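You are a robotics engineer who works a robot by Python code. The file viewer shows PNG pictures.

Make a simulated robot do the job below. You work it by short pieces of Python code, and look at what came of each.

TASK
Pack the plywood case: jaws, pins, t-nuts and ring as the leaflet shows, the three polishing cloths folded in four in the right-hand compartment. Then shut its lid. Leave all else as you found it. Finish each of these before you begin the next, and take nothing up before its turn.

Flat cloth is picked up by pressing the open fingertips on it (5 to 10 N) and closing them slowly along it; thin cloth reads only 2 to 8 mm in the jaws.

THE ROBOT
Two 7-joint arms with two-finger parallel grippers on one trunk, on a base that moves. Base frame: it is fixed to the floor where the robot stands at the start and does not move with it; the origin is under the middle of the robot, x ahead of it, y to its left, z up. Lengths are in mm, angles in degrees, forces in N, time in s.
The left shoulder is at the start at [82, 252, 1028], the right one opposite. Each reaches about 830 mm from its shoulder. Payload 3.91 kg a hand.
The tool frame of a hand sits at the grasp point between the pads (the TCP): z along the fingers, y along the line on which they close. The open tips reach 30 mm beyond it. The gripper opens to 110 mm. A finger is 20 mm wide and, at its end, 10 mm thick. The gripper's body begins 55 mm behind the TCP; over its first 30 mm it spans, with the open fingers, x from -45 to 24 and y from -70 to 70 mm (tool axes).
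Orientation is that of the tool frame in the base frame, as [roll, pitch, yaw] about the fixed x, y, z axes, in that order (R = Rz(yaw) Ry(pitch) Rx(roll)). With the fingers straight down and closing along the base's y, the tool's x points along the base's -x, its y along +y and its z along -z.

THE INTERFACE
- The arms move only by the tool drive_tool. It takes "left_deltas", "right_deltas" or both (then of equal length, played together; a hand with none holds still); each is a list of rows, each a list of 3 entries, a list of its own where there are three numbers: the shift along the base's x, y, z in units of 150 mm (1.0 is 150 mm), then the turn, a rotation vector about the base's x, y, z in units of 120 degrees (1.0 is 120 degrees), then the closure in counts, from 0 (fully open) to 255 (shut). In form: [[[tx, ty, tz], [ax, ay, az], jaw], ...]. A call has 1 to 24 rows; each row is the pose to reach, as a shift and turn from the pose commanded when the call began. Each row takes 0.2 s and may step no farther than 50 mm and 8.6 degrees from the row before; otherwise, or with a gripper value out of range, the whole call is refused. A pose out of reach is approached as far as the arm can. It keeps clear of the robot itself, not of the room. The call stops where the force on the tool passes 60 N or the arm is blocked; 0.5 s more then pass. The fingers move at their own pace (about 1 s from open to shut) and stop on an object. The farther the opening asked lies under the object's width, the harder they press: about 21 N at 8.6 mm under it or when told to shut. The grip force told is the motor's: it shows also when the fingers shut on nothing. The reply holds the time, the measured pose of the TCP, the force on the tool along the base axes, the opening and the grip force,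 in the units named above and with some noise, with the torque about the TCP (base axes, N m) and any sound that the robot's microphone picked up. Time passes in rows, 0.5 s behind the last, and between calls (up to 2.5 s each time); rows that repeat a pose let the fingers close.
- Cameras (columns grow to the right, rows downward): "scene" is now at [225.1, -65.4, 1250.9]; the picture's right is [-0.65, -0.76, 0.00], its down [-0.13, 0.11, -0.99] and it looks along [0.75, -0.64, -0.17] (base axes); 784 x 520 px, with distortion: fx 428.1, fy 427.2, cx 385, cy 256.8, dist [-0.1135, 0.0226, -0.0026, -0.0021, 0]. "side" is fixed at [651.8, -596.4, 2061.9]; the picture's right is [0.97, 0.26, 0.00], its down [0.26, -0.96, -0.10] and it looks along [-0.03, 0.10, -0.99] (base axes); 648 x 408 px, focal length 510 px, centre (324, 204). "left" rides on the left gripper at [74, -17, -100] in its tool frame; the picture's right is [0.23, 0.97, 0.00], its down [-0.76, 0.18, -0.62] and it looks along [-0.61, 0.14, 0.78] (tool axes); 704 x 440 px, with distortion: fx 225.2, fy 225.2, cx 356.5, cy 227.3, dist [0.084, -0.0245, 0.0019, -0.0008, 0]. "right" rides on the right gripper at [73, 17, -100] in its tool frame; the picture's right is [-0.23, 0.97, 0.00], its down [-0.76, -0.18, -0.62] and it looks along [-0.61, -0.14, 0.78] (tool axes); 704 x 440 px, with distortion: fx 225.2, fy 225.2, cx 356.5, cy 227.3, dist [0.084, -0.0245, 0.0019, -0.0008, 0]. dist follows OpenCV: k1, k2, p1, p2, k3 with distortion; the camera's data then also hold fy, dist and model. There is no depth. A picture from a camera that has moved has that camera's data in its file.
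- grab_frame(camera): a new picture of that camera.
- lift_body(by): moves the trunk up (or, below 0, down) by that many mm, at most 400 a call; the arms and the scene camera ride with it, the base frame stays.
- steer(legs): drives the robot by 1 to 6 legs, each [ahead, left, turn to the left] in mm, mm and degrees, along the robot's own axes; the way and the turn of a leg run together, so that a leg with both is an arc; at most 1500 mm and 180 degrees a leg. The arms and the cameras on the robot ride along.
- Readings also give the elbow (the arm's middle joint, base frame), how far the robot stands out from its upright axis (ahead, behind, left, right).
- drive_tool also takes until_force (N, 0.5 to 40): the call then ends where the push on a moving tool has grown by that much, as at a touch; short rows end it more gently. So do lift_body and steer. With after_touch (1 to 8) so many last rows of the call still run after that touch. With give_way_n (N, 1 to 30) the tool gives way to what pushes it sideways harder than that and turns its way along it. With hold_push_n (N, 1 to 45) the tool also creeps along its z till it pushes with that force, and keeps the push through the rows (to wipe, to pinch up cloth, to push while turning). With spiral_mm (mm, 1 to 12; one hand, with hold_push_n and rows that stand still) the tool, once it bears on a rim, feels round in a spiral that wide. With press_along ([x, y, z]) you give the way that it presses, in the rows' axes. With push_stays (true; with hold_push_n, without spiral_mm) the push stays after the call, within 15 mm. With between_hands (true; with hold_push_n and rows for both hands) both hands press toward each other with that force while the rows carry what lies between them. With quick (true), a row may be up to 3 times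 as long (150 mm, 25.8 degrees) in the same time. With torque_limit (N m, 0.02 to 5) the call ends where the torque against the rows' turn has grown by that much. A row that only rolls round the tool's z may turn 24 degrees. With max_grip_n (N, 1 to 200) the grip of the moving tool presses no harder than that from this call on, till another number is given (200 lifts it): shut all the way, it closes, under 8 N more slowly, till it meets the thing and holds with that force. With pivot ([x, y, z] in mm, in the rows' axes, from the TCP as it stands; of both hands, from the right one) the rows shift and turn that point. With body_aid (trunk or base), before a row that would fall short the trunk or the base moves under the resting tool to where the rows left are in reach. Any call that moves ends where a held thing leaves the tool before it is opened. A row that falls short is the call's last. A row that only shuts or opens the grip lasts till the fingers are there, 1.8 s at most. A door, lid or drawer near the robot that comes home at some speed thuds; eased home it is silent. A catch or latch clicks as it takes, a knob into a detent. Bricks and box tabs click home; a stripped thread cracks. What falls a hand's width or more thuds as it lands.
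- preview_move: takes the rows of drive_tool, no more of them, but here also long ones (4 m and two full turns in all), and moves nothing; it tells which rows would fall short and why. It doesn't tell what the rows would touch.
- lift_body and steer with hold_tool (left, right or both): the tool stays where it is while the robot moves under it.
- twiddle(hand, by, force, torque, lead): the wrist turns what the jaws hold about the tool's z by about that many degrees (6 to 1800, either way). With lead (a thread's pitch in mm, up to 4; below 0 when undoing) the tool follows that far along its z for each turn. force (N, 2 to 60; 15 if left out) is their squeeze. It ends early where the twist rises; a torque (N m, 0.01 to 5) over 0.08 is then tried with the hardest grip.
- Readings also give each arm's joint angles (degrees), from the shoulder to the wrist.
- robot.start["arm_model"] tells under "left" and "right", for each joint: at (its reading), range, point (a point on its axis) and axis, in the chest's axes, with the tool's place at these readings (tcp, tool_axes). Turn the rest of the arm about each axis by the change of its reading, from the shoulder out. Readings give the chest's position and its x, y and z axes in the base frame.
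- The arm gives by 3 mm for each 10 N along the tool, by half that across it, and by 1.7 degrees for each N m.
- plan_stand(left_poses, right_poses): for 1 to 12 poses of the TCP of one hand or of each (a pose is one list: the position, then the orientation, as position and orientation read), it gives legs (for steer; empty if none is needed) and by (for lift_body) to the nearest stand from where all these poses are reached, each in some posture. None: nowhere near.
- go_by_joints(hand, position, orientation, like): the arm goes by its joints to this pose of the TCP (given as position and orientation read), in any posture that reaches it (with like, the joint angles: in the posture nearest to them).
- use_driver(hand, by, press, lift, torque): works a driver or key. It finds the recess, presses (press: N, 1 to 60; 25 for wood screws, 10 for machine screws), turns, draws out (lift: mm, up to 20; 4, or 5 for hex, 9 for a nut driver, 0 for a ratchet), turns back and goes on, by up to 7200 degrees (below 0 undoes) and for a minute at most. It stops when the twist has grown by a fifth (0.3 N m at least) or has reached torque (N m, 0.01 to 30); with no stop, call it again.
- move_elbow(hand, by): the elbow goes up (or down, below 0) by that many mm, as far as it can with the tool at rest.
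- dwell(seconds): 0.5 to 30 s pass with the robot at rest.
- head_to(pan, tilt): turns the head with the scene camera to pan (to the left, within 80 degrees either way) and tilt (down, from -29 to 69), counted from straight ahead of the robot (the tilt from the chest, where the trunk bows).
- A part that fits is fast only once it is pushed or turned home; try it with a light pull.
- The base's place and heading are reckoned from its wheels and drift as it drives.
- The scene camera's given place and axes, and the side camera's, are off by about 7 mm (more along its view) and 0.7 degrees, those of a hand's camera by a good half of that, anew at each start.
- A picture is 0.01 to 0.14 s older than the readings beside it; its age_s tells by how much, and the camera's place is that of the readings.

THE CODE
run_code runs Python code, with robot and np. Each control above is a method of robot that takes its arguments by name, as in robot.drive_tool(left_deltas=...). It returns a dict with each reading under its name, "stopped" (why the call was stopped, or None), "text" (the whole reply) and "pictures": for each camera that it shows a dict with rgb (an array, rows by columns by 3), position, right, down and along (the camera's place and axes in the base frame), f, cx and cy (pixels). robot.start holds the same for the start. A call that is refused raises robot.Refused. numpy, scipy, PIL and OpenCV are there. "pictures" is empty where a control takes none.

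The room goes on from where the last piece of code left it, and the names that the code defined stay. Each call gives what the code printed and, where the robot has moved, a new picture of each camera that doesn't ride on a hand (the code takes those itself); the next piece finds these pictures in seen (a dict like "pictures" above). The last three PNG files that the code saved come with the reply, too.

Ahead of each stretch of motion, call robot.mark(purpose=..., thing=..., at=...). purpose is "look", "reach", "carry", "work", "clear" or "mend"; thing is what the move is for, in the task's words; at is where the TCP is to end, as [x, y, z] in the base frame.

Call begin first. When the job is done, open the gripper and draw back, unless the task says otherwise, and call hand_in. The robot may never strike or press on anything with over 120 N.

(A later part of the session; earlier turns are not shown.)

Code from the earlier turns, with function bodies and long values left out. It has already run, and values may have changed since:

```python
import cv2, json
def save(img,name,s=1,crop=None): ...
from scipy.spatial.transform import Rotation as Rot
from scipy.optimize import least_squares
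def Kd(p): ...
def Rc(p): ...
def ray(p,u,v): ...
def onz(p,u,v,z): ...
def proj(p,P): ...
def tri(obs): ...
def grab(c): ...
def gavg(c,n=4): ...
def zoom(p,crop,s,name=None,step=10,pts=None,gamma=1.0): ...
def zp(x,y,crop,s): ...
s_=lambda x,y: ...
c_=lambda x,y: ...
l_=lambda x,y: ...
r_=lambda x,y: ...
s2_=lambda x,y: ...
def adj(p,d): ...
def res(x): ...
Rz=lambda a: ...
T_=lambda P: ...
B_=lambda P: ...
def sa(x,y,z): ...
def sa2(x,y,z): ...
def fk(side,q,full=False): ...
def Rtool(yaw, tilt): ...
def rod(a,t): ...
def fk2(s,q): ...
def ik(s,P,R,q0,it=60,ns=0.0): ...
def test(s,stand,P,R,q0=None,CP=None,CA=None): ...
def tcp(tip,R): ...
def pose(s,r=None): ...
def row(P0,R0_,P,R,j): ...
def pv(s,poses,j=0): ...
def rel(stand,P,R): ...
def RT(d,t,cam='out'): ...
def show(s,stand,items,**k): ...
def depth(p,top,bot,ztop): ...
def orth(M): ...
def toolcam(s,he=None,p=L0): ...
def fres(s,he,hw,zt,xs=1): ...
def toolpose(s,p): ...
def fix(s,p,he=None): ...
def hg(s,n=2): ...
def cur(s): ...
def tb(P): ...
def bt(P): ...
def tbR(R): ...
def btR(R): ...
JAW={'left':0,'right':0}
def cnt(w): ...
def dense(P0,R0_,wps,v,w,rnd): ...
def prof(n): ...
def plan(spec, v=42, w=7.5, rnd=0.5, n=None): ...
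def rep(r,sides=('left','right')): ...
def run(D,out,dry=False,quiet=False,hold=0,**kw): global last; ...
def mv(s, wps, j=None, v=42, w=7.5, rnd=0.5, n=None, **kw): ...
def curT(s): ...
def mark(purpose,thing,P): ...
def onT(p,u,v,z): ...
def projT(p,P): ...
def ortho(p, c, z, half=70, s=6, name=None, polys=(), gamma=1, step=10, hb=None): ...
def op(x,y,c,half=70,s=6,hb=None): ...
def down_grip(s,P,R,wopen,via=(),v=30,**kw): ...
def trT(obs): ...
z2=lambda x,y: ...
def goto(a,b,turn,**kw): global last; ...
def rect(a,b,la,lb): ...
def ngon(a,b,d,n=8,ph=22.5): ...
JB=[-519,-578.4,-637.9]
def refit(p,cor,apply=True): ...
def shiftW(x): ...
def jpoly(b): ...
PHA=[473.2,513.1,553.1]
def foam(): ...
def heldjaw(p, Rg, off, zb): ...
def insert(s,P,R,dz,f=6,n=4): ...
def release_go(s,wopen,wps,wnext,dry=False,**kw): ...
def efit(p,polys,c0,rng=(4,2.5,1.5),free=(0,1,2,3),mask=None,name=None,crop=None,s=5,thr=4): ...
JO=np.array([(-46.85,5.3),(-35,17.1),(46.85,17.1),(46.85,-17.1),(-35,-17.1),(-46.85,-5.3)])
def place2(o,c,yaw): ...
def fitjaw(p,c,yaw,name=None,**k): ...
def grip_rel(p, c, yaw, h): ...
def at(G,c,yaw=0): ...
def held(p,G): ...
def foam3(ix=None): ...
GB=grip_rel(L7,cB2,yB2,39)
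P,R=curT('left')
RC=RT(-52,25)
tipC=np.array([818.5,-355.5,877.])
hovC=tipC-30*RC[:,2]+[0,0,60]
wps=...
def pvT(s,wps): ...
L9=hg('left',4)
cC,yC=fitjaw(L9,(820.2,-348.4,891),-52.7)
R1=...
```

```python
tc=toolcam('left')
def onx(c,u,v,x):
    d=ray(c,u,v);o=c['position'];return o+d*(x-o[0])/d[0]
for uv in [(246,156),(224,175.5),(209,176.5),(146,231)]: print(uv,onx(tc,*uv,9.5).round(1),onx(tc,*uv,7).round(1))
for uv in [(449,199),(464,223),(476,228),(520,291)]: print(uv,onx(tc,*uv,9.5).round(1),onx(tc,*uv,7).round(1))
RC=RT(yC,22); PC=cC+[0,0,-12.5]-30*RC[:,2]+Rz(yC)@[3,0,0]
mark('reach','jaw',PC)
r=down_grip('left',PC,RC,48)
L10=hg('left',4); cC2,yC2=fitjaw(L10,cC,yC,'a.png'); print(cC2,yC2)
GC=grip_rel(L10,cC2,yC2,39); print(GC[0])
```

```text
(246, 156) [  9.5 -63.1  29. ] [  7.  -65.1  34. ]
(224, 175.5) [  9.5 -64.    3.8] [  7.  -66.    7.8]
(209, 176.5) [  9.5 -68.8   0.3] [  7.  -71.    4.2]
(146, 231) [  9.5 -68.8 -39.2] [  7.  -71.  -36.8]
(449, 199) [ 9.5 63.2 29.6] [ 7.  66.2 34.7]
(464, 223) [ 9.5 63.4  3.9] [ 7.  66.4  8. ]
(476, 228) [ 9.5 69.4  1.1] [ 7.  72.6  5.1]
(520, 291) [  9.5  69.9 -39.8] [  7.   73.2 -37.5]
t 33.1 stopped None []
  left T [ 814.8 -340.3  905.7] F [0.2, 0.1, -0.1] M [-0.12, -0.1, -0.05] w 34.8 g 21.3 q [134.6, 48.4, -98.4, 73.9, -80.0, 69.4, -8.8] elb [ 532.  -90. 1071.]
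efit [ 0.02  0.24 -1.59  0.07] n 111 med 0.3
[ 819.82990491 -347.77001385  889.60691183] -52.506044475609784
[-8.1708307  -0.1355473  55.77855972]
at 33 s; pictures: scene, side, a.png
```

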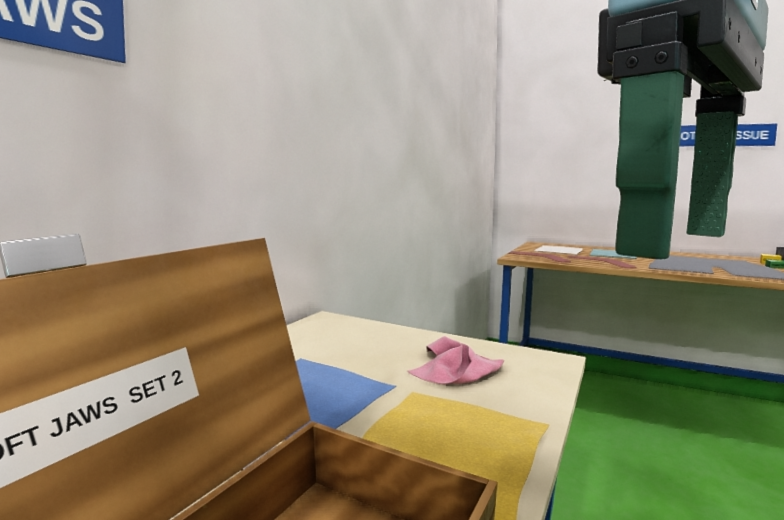

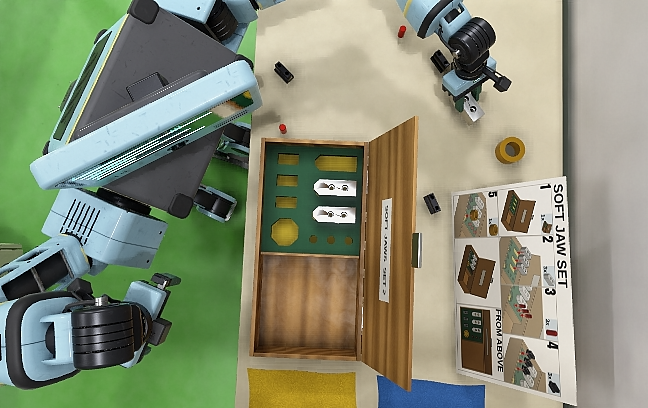

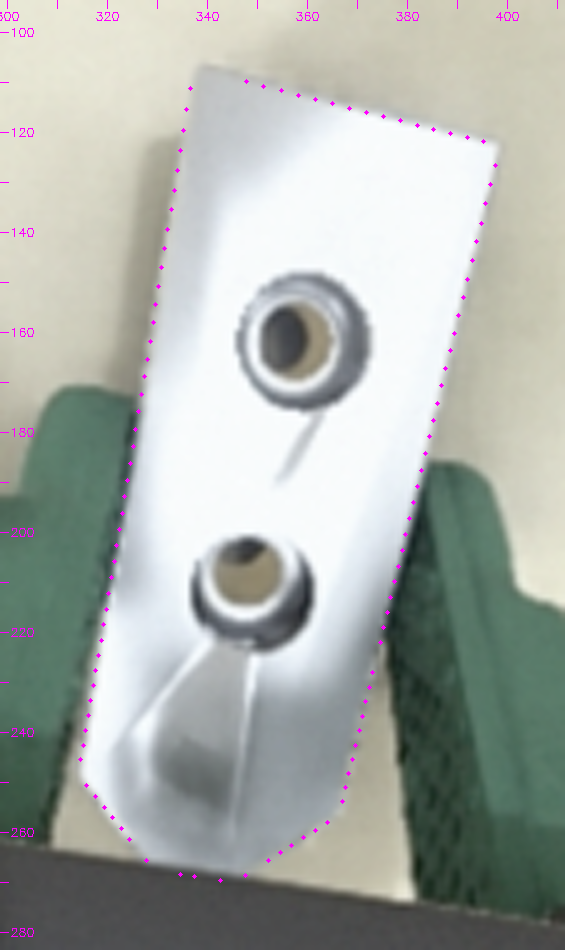

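```python
tg=np.array([516.7,JB[0],912])
wps=[at(GC,(812,-345,900),yC2),at(GC,(600,-345,960),-25),at(GC,(515,-410,972),-5),at(GC,tg+[0,3,60]),at(GC,tg+[0,0,35]),at(GC,tg+[0,0,6])]
mark('carry','jaw',at(GC,tg-[0,0,16])[0])
r=mv('left',wps,rnd=.35,hold=1)
L11=hg('left',4); print(held(L11,GC))
save(L11['rgb'],'b.png',2)
save(ortho(L11,(520,-570),912,75,6,None,foam(),gamma=.7,hb=115),'a.png')
```

```text
t 36.7 stopped None []
  left T [ 508.4 -518.2  973.7] F [-0.6, 0.4, -2.8] M [-0.05, 0.02, -0.02] w 34.8 g 21.3 q [151.8, 22.6, -95.6, 118.5, -85.2, 91.6, 113.4] elb [ 531. -225. 1175.]
(array([ 516.42350745, -519.13262451,  918.56502819]), array([0.03244786, 0.16983026, 0.15593114]))
at 37 s; pictures: scene, side, b.png, a.png
```

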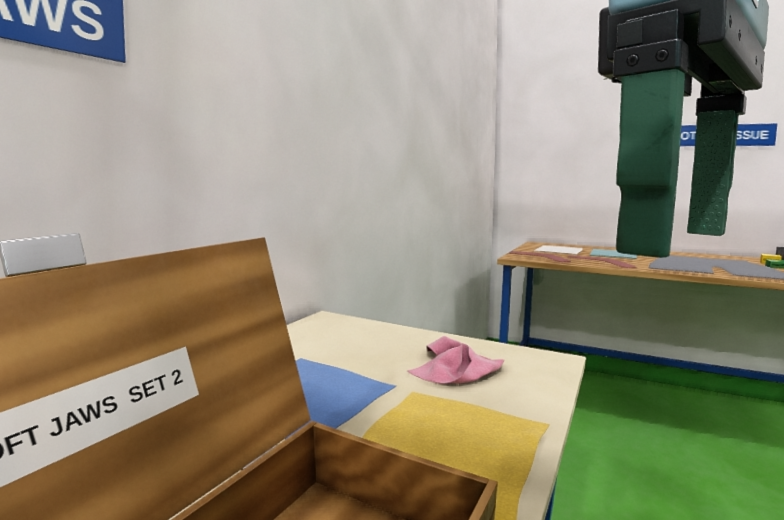

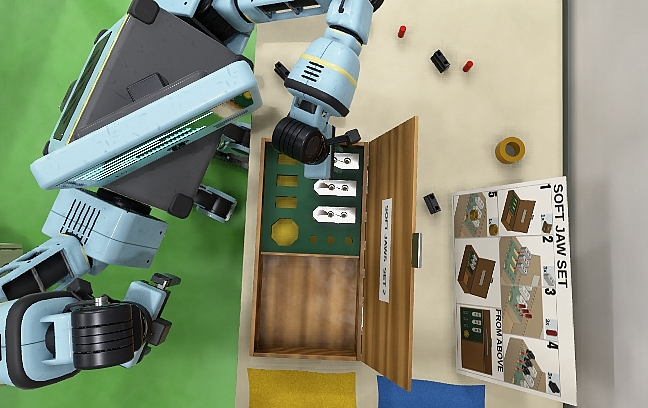

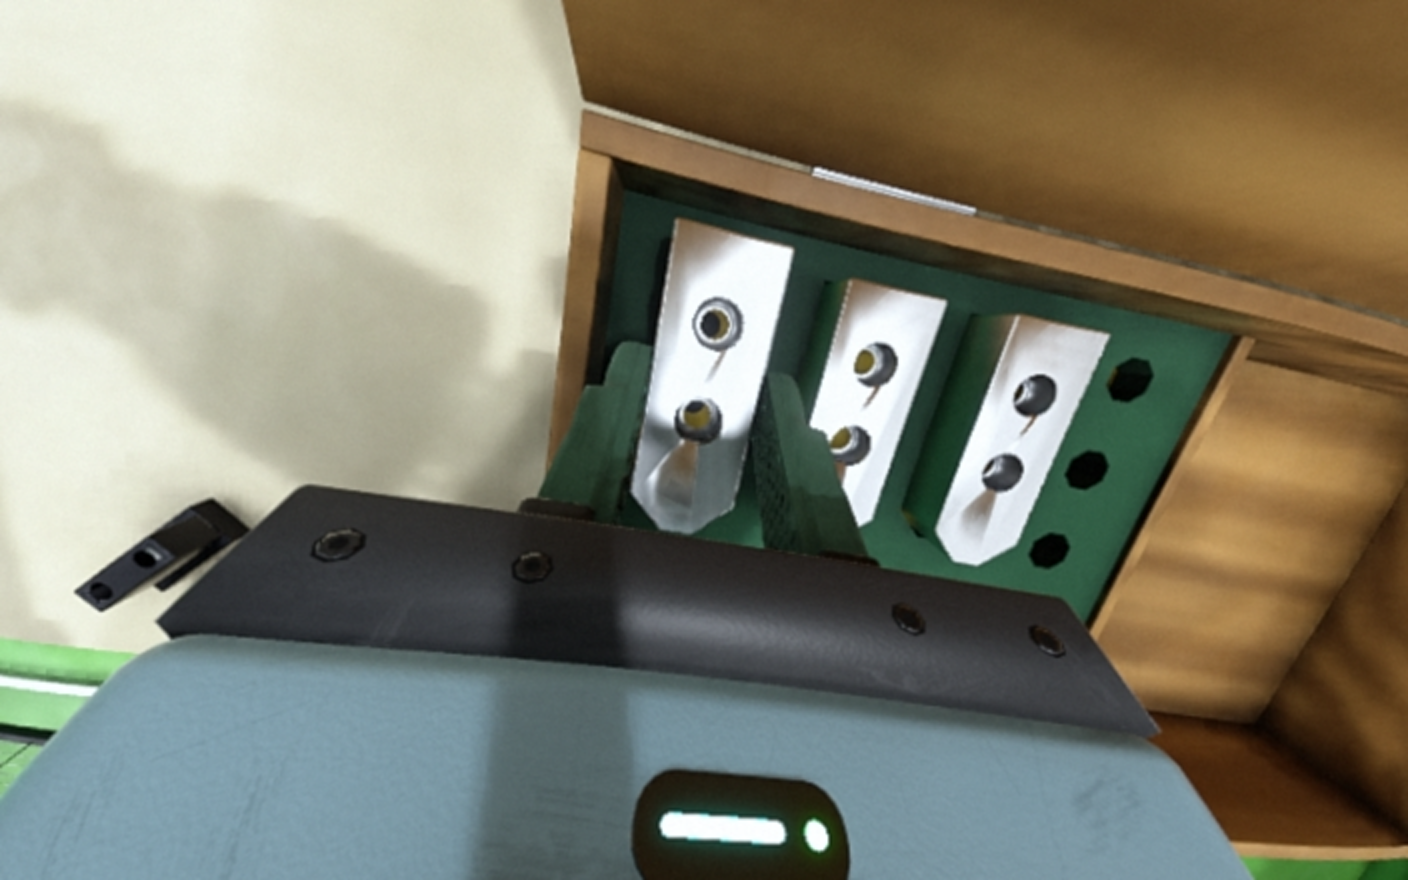

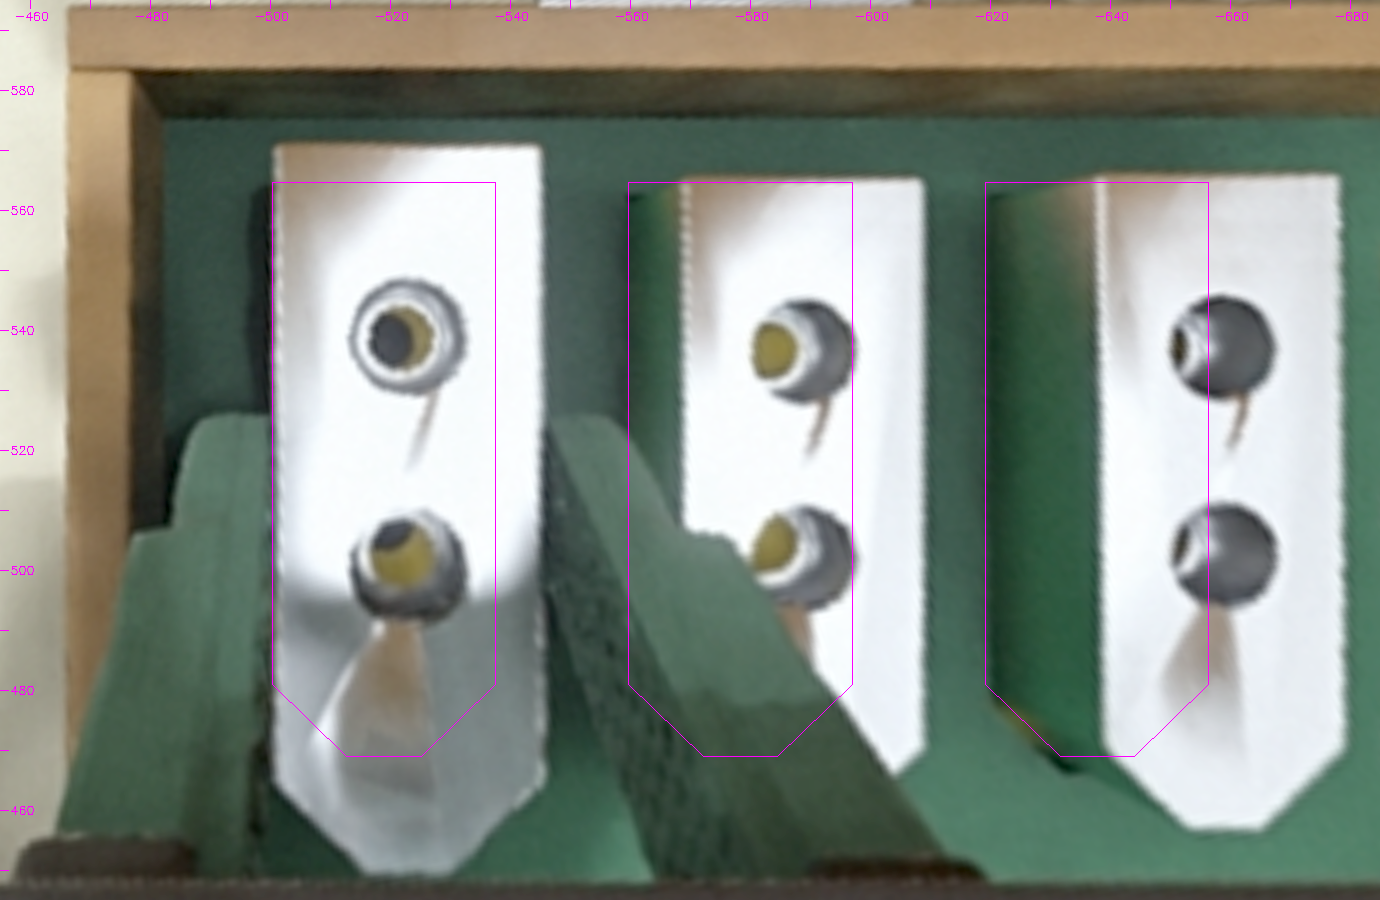

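```python
x1=efit(L11,foam3([7,8,9]),tg,rng=(5,3,1.5),free=(0,1,2))
x2=efit(L11,[place2(JO,(516.7,JB[2],935),0),place2(JO,(516.7,JB[1],935),0)],tg,rng=(5,3,1.5))
x3=efit(L11,[place2(JO,(516.7,JB[2],935),0),place2(JO,(516.7,JB[1],935),0)]+foam3([7,8,9]),tg,rng=(5,3,1.5))
print(fitjaw(L11,held(L11,GC)[0]+[0,0,39],0))
fo=[rect(467.5,-605.7,222.4,244.8)]
save(ortho(L11,(520,-600),912,75,5,None,[o+x3[:2] for o in foam()+fo],gamma=.55,hb=140),'a.png')
```

```text
efit [-2.65 -0.25  0.61  0.  ] n 72 med 0.24
efit [-2.86  1.09  2.82  0.6 ] n 208 med 0.27
efit [-2.29  1.11  2.6   0.2 ] n 271 med 0.4
efit [ 0.18 -0.1  -4.29  0.28] n 118 med 0.31
(array([ 516.60725203, -519.23112907,  953.27806037]), 0.2787939241841961)
at 37 s; pictures: a.png
```

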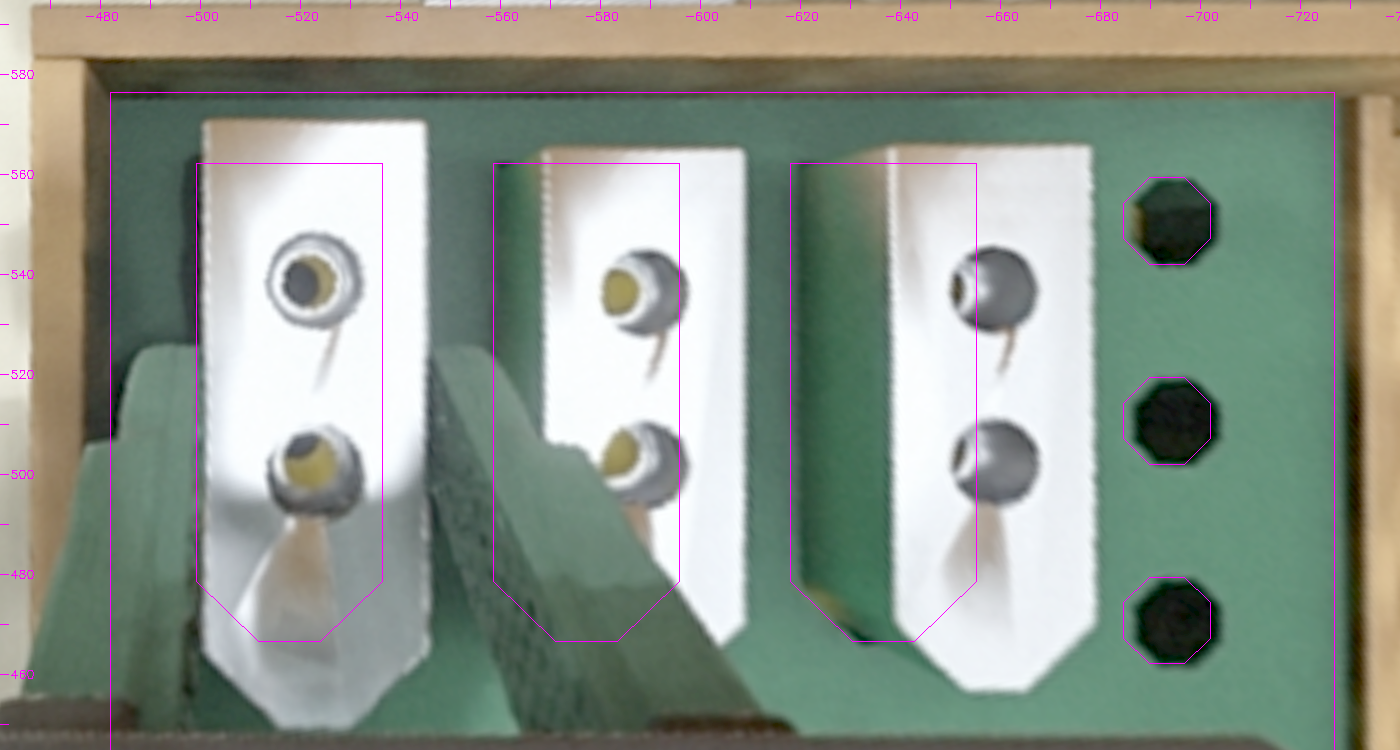

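```python
def jaw6(p,c,yaw):
    best=[]
    for pt in np.arange(-6,6.1,1.0):
        o=np.c_[JO,np.zeros(6)]; hs=[np.c_[ngon(a,0,15.2,16),np.zeros(16)] for a in(-8.1,21.9)]
        M=Rz(yaw)@Rot.from_euler('y',pt,degrees=True).as_matrix()
        print(pt,end=' '); efit(p,[q@M.T+c for q in [o]],c)
jaw6(L11,np.array([516.6,-519.2,953.3]),.28)
save(np.hstack([zoom(L10,(300,95,410,285),5),zoom(L11,(300,95,410,285),5)]),'a.png')
```

```text
-6.0 efit [-1.05 -0.16  2.85 -0.18] n 94 med 0.31
-5.0 efit [-0.9  -0.11  2.2  -0.15] n 102 med 0.32
-4.0 efit [-0.75 -0.04  1.43  0.03] n 115 med 0.39
-3.0 efit [-0.65 -0.01  0.79  0.16] n 117 med 0.38
-2.0 efit [-0.47 -0.02  0.44  0.11] n 117 med 0.35
-1.0 efit [-0.25 -0.04  0.15  0.05] n 118 med 0.36
0.0 efit [-0.   -0.03 -0.04 -0.02] n 118 med 0.31
1.0 efit [ 0.25 -0.05 -0.23 -0.12] n 118 med 0.35
2.0 efit [ 0.45 -0.06 -0.44 -0.25] n 118 med 0.38
3.0 efit [ 0.68 -0.1  -0.71 -0.35] n 118 med 0.38
4.0 efit [ 0.93 -0.14 -0.84 -0.49] n 118 med 0.44
5.0 efit [ 1.16 -0.23 -1.08 -0.8 ] n 115 med 0.43
6.0 efit [ 1.4  -0.34 -1.32 -1.13] n 108 med 0.32
at 37 s; pictures: a.png
```

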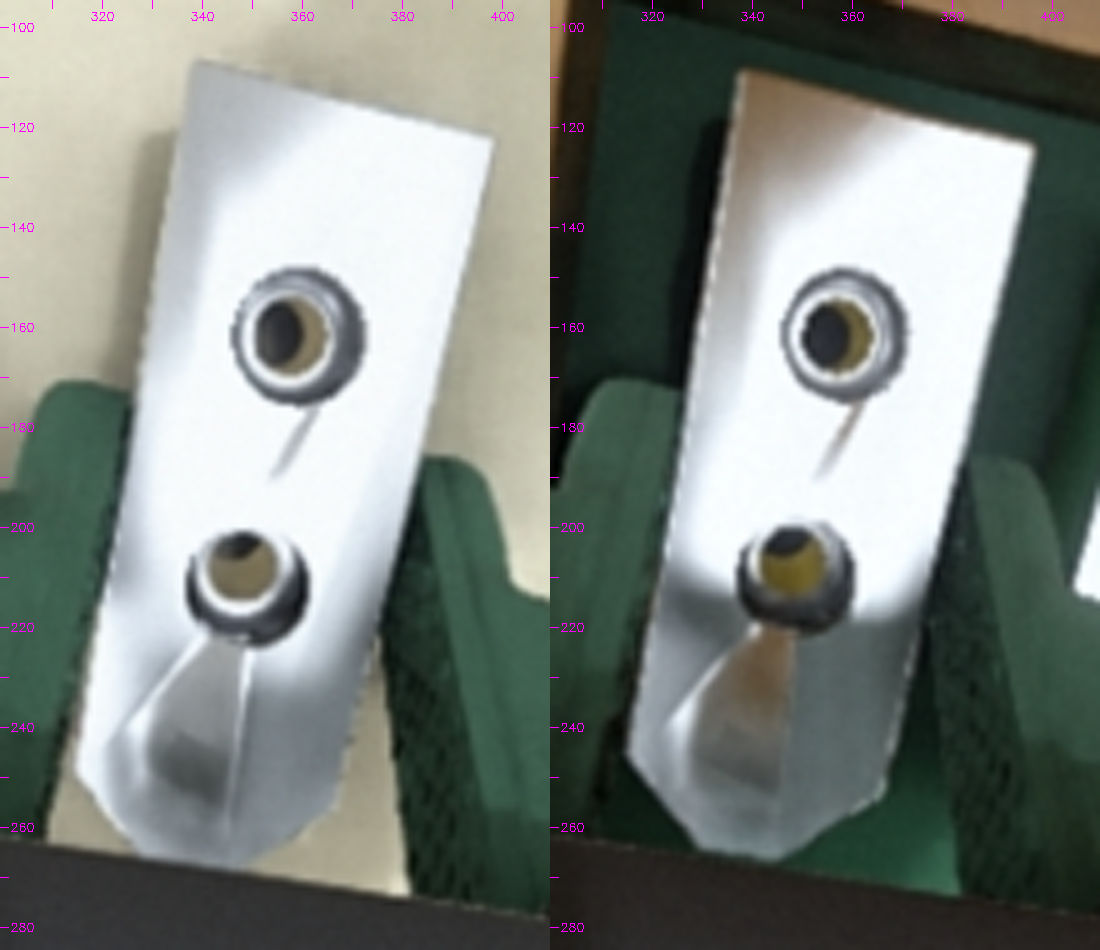

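```python
def insert(s,P,R,dz,f=6,n=4,pre=0):
    D={s:cur(s)}; P0=bt(D[s][0]); P=np.array(P,float); L=[]
    for i in [0]*pre+list(range(1,n+1)):
        q=P.copy(); q[2]=P0[2]+(P[2]-dz-P0[2])*i/n; L.append((tb(q),tbR(R),JAW[s]))
    r=run(D,{s:L},until_force=f); print('sank',(P[2]-curT(s)[0][2]).round(1),(curT(s)[0]-P)[:2].round(1)); return r
GC=grip_rel(L11,(516.6,-519.23,953.3),.28,39)
P,R=at(GC,(514.1,-517.9,913),.3)
r=insert('left',P,R,18.5,5,pre=1)
L12=hg('left',2); save(L12['rgb'],'b.png',2); print(fitjaw(L12,held(L12,GC)[0]+[0,0,39],0))
```

```text
t 38.5 stopped stopped in row 5 (left hand): the force on the tool changed by as much as was asked; the commanded pose now lies on the row's line, as far along as the tool got []
  left T [ 506.6 -517.1  957.2] F [0.0, 0.3, -2.4] M [-0.05, -0.03, -0.02] w 34.8 g 20.5 q [150.3, 22.5, -96.7, 120.2, -87.5, 90.8, 115.4] elb [ 535. -227. 1168.]
sank 15.3 [ 0.5 -0. ]
efit [-0.11 -0.06 -0.19  0.23] n 118 med 0.26
(array([ 514.89479121, -518.00323766,  936.58651147]), 0.22904716617706586)
at 39 s; pictures: scene, side, b.png
```

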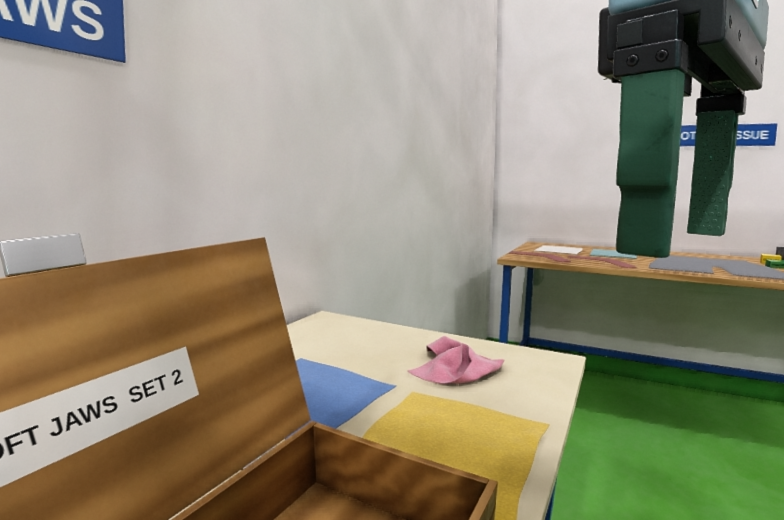

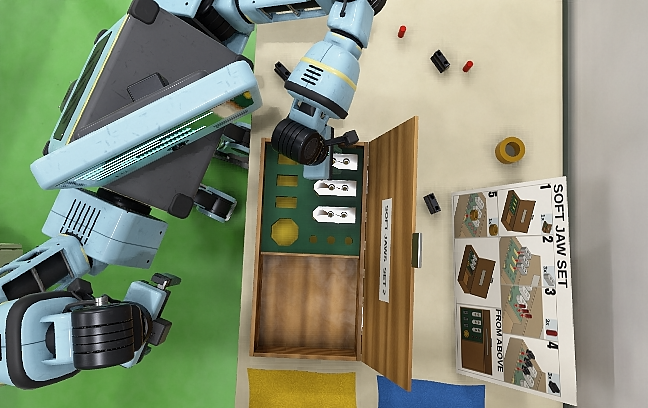

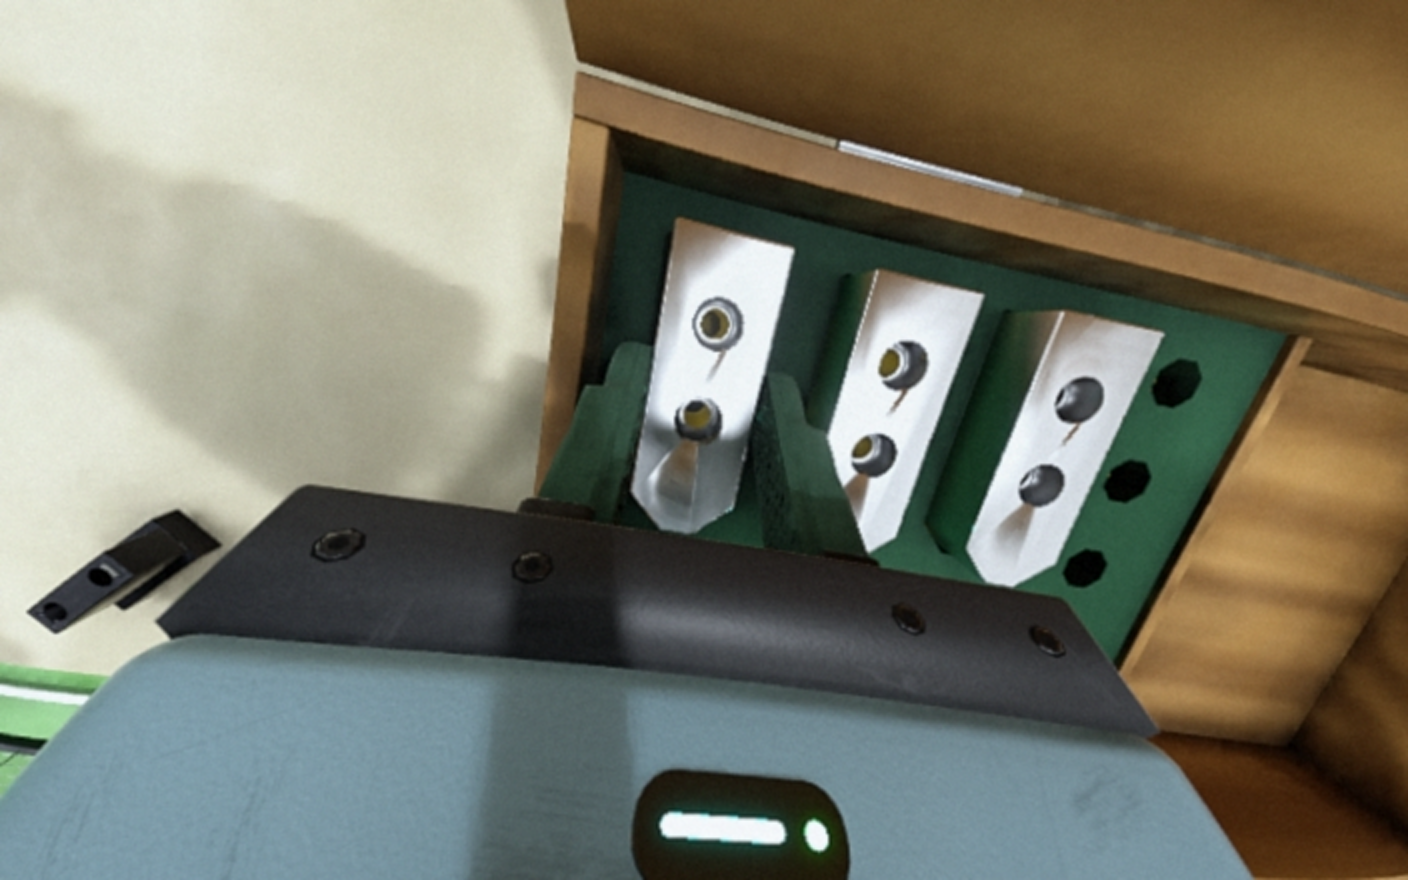

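```python
P,R=curT('left')
RP=RT(-10,22); tip=np.array([825,-257,876.]); hov=tip-30*RP[:,2]+[0,0,48]
wps=[(P+[-5,0,50],R),(np.array([510,-420,1010]),RP),(np.array([640,-310,990]),RP),(hov,RP)]
mark('reach','pin',hov); r=release_go('left',40.5,wps,44)
L13=hg('left',4); save(L13['rgb'],'a.png',2); ortho(L13,(825,-257),888,40,9,'b.png');
```

```text
t 42.4 stopped None []
  left T [ 813.6 -254.3  950.7] F [-0.2, 0.0, -0.2] M [0.0, -0.03, -0.02] w 43.8 g 0.0 q [140.2, 56.1, -97.5, 81.8, -94.9, 79.1, 35.6] elb [ 508.  -48. 1085.]
at 42 s; pictures: scene, side, a.png, b.png
```

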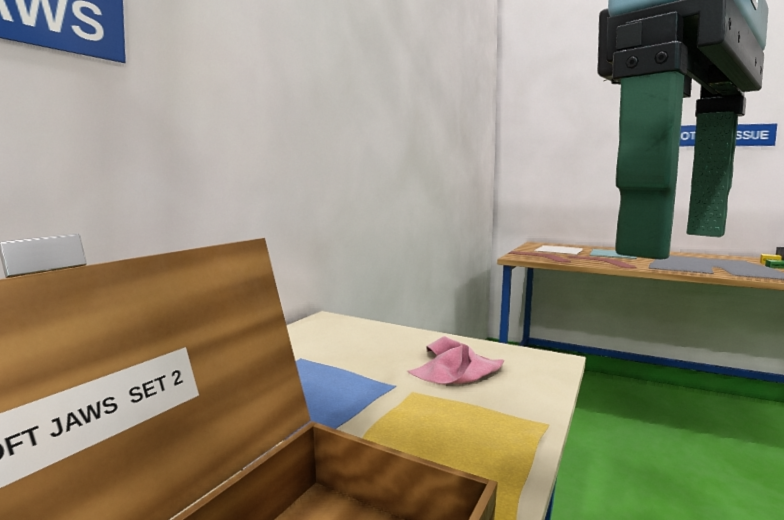

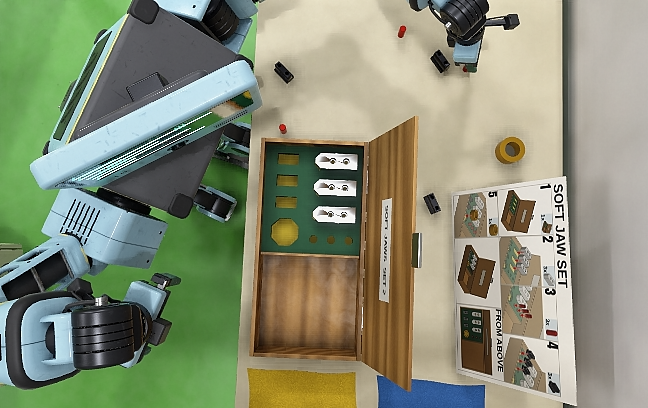

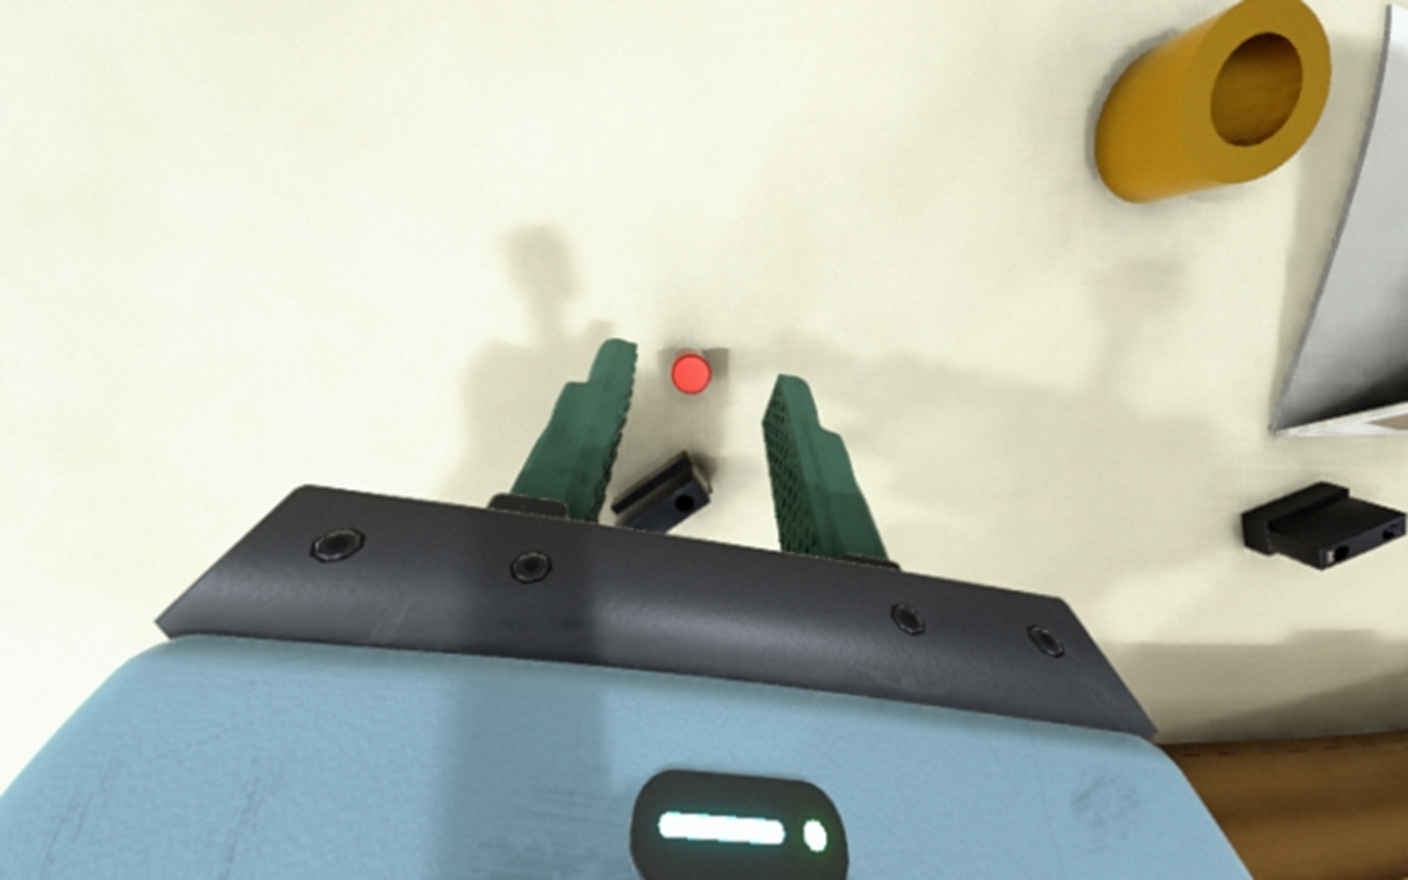

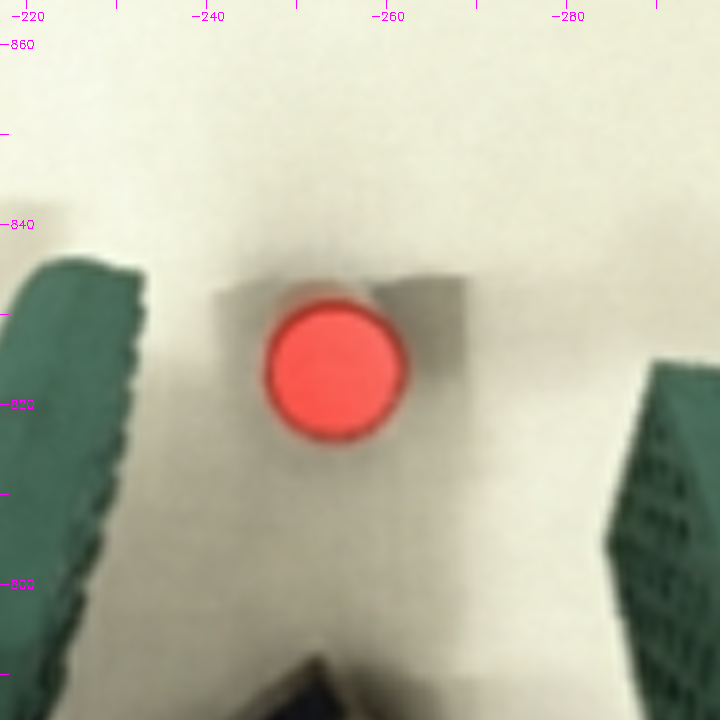

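```python
def redc(p,uv0,z,r=25):
    im=p['rgb'].astype(float); m=(im[...,0]-np.maximum(im[...,1],im[...,2]))
    u0,v0=np.round(uv0).astype(int); sub=m[v0-r:v0+r,u0-r:u0+r]; w=sub>sub.max()*.4
    vv,uu=np.nonzero(w); P=np.array([onT(p,u+u0-r,v+v0-r,z) for u,v in zip(uu,vv)]); return P
def fitpin(p,c,d=15.5,name=None):
    x=efit(p,[np.c_[ngon(c[0],c[1],d,16),np.full(16,c[2])]],c,free=(0,1),rng=(3,2,1.5),name=name,s=10); return np.array(c)+x[:3]
cp=fitpin(L13,(823.8,-254.4,887.5))
PP=cp+[0,0,-13]-30*RP[:,2]+Rz(-10)@[2,0,0]
mark('reach','pin',PP)
r=down_grip('left',PP,RP,34)
L14=hg('left',4); cp2=fitpin(L14,cp,name='a.png'); print(cp,cp2)
ortho(L14,cp[:2],887.5,25,14,'b.png',[ngon(cp2[0],cp2[1],15.5,32)]);
```

```text
efit [-0.57  0.29  0.    0.  ] n 16 med 0.27
t 43.7 stopped None []
  left T [ 814.2 -251.7  901.7] F [0.1, 0.2, -0.2] M [-0.02, 0.01, -0.01] w 14.7 g 21.4 q [135.0, 57.8, -98.0, 83.6, -97.0, 73.5, 36.5] elb [ 506.  -41. 1065.]
efit [-0.34  0.12  0.    0.  ] n 13 med 0.44
[ 823.22895549 -254.10660991  887.5       ] [ 822.89381337 -253.99147703  887.5       ]
at 44 s; pictures: scene, side, a.png, b.png
```

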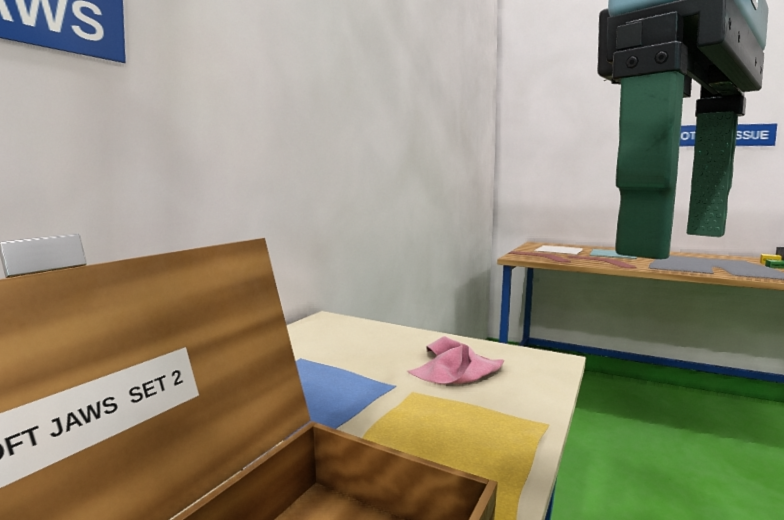

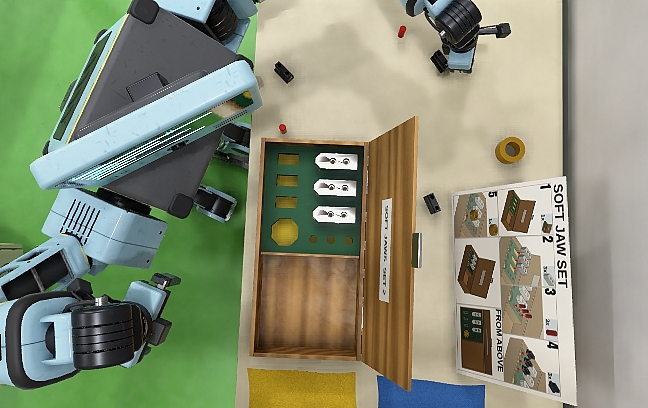

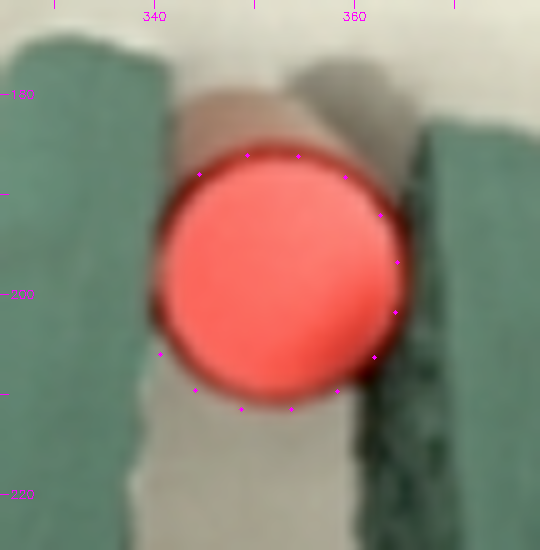

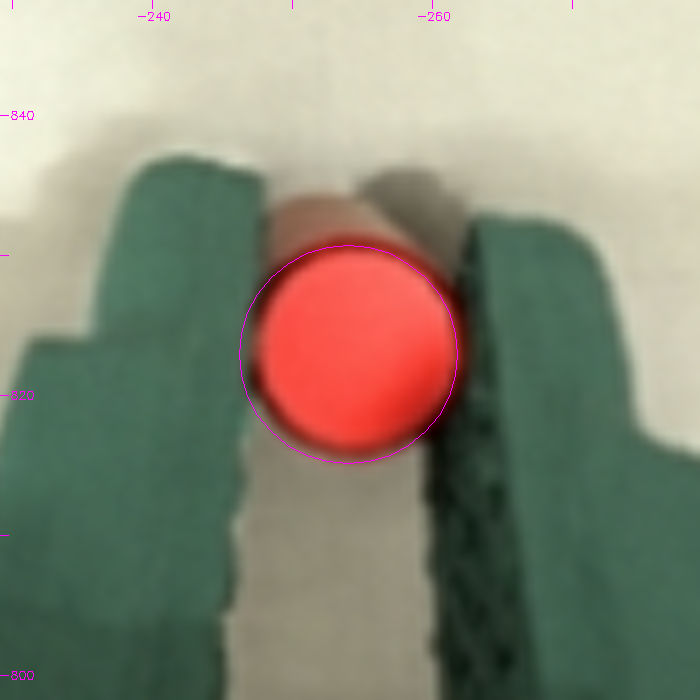

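```python
def pinc(p,c):
    im=ortho(p,c[:2],c[2],14,10,step=1000).astype(float); m=(im[...,0]-im[...,1])/(im[...,0]+im[...,1]+20); w=(m>.3).astype(np.uint8)
    w=cv2.morphologyEx(w,cv2.MORPH_OPEN,np.ones((9,9),np.uint8)); cs,_=cv2.findContours(w,cv2.RETR_EXTERNAL,cv2.CHAIN_APPROX_NONE); q=max(cs,key=len)[:,0].astype(float)
    so=least_squares(lambda x:np.hypot(q[:,0]-x[0],q[:,1]-x[1])-x[2],[140,140,78],loss='cauchy',f_scale=3)
    e=op(so.x[0],so.x[1],c,14,10); print('pin',e.round(2),'dia',round(so.x[2]/5,2)); return np.r_[e,c[2]]
cp2=pinc(L14,cp); pinc(L13,cp)
GP=grip_rel(L14,cp2,0,36); print(GP[0])
tg=np.array([PHA[2]-1.5,-694.5,912])
wps=[at(GP,(815,-256,905)),at(GP,(630,-320,955)),at(GP,(510,-410,968)),at(GP,(520,-640,968)),at(GP,tg+[-3,3,40]),at(GP,tg+[0,0,6])]
mark('carry','pin',at(GP,tg-[0,0,14])[0])
if pvT('left',wps):
    r=mv('left',wps,rnd=.5,hold=1)
    L15=hg('left',4); print(held(L15,GP)); pinc(L15,held(L15,GP)[0]+[0,0,36])
    save(L15['rgb'],'b.png',2)
    save(ortho(L15,(530,-680),912,60,8,None,foam()+fo,gamma=.6,hb=70),'a.png')
```

```text
pin [ 823.47 -254.76] dia 15.66
pin [ 823.81 -254.2 ] dia 15.36
[-9.45505013  2.09467751 50.95105857]
every row is in reach
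t 48.1 stopped None []
  left T [ 542.4 -691.3  967.8] F [0.0, 0.3, -0.4] M [-0.03, 0.01, -0.02] w 14.7 g 21.0 q [144.3, -2.8, -94.3, 80.6, -91.4, 89.0, 92.1] elb [ 507. -372. 1143.]
(array([ 551.51314071, -694.03658925,  917.36683602]), array([ 0.49613493, -0.03405213,  0.03078905]))
pin [ 551.4  -694.48] dia 16.31
at 48 s; pictures: scene, side, b.png, a.png
```

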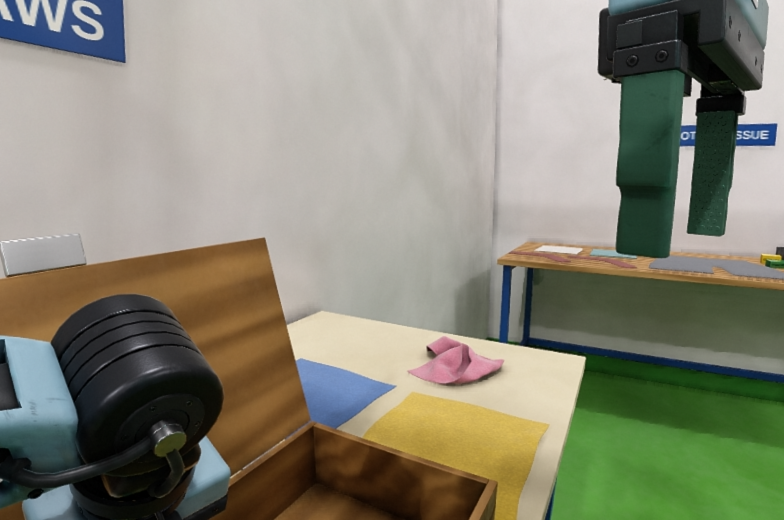

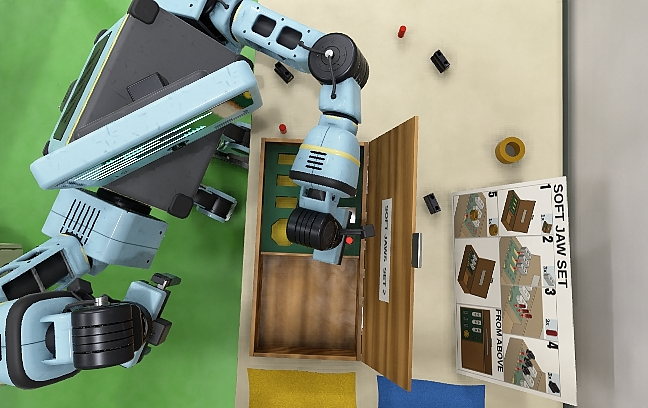

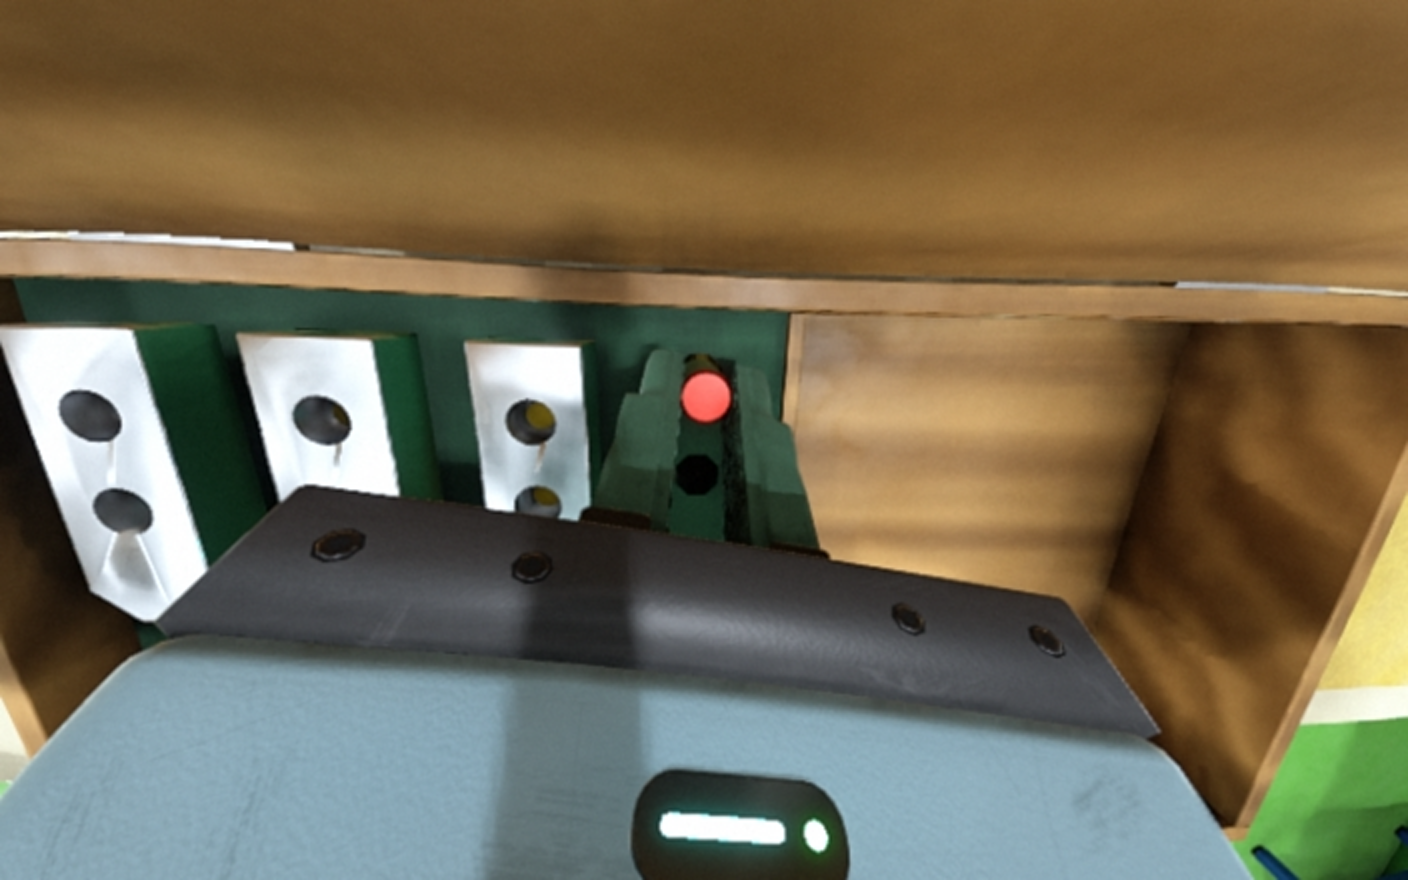

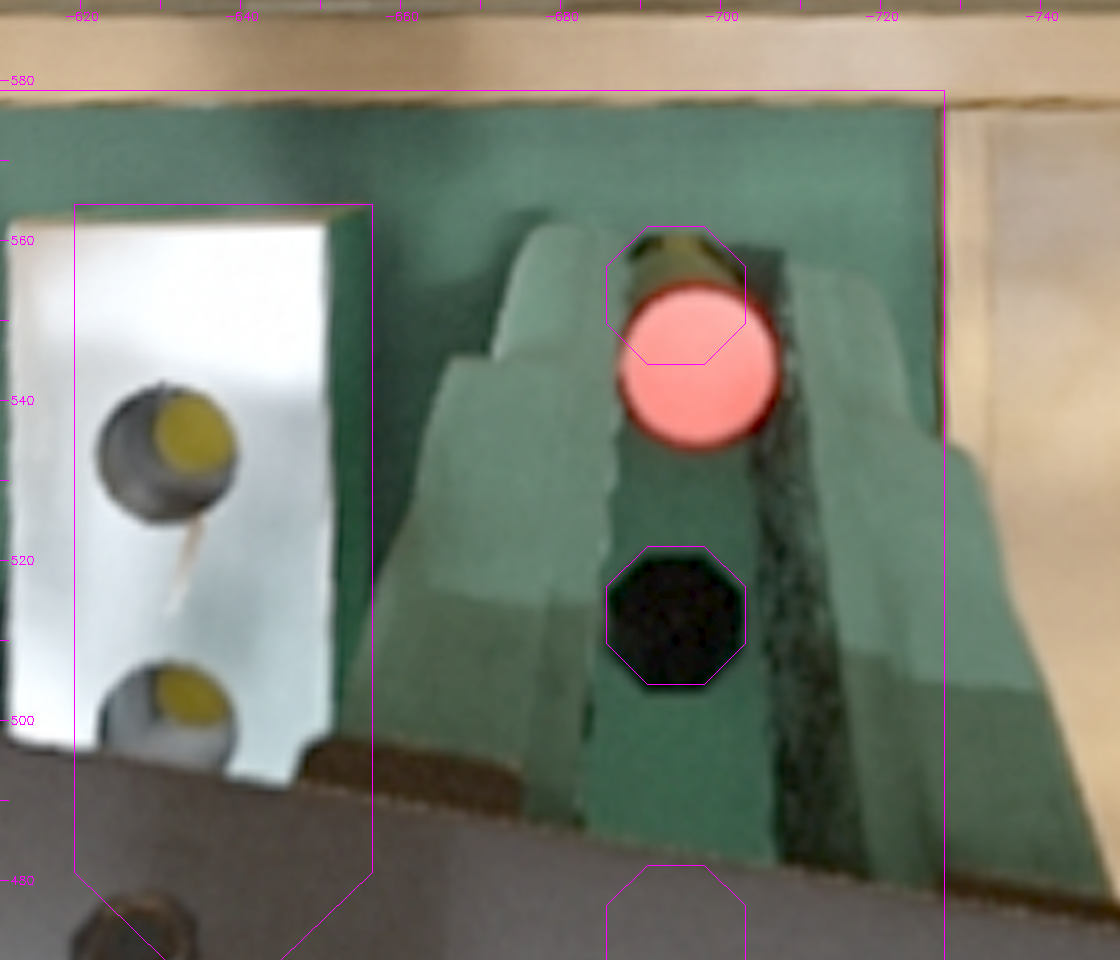

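```python
P,R=at(GP,(551.8,-694.45,912))
r=insert('left',P,R,16.5,4)
L16=hg('left',2); zoom(L16,(290,140,420,270),6,'a.png',gamma=.7);
```

```text
t 49.3 stopped None []
  left T [ 542.5 -691.1  946.8] F [0.2, 0.5, 0.2] M [-0.03, 0.03, -0.02] w 14.7 g 21.3 q [142.4, -2.2, -95.4, 82.4, -93.2, 87.1, 93.8] elb [ 513. -370. 1131.]
sank 15.4 [-0.1  0.4]
at 49 s; pictures: scene, side, a.png
```

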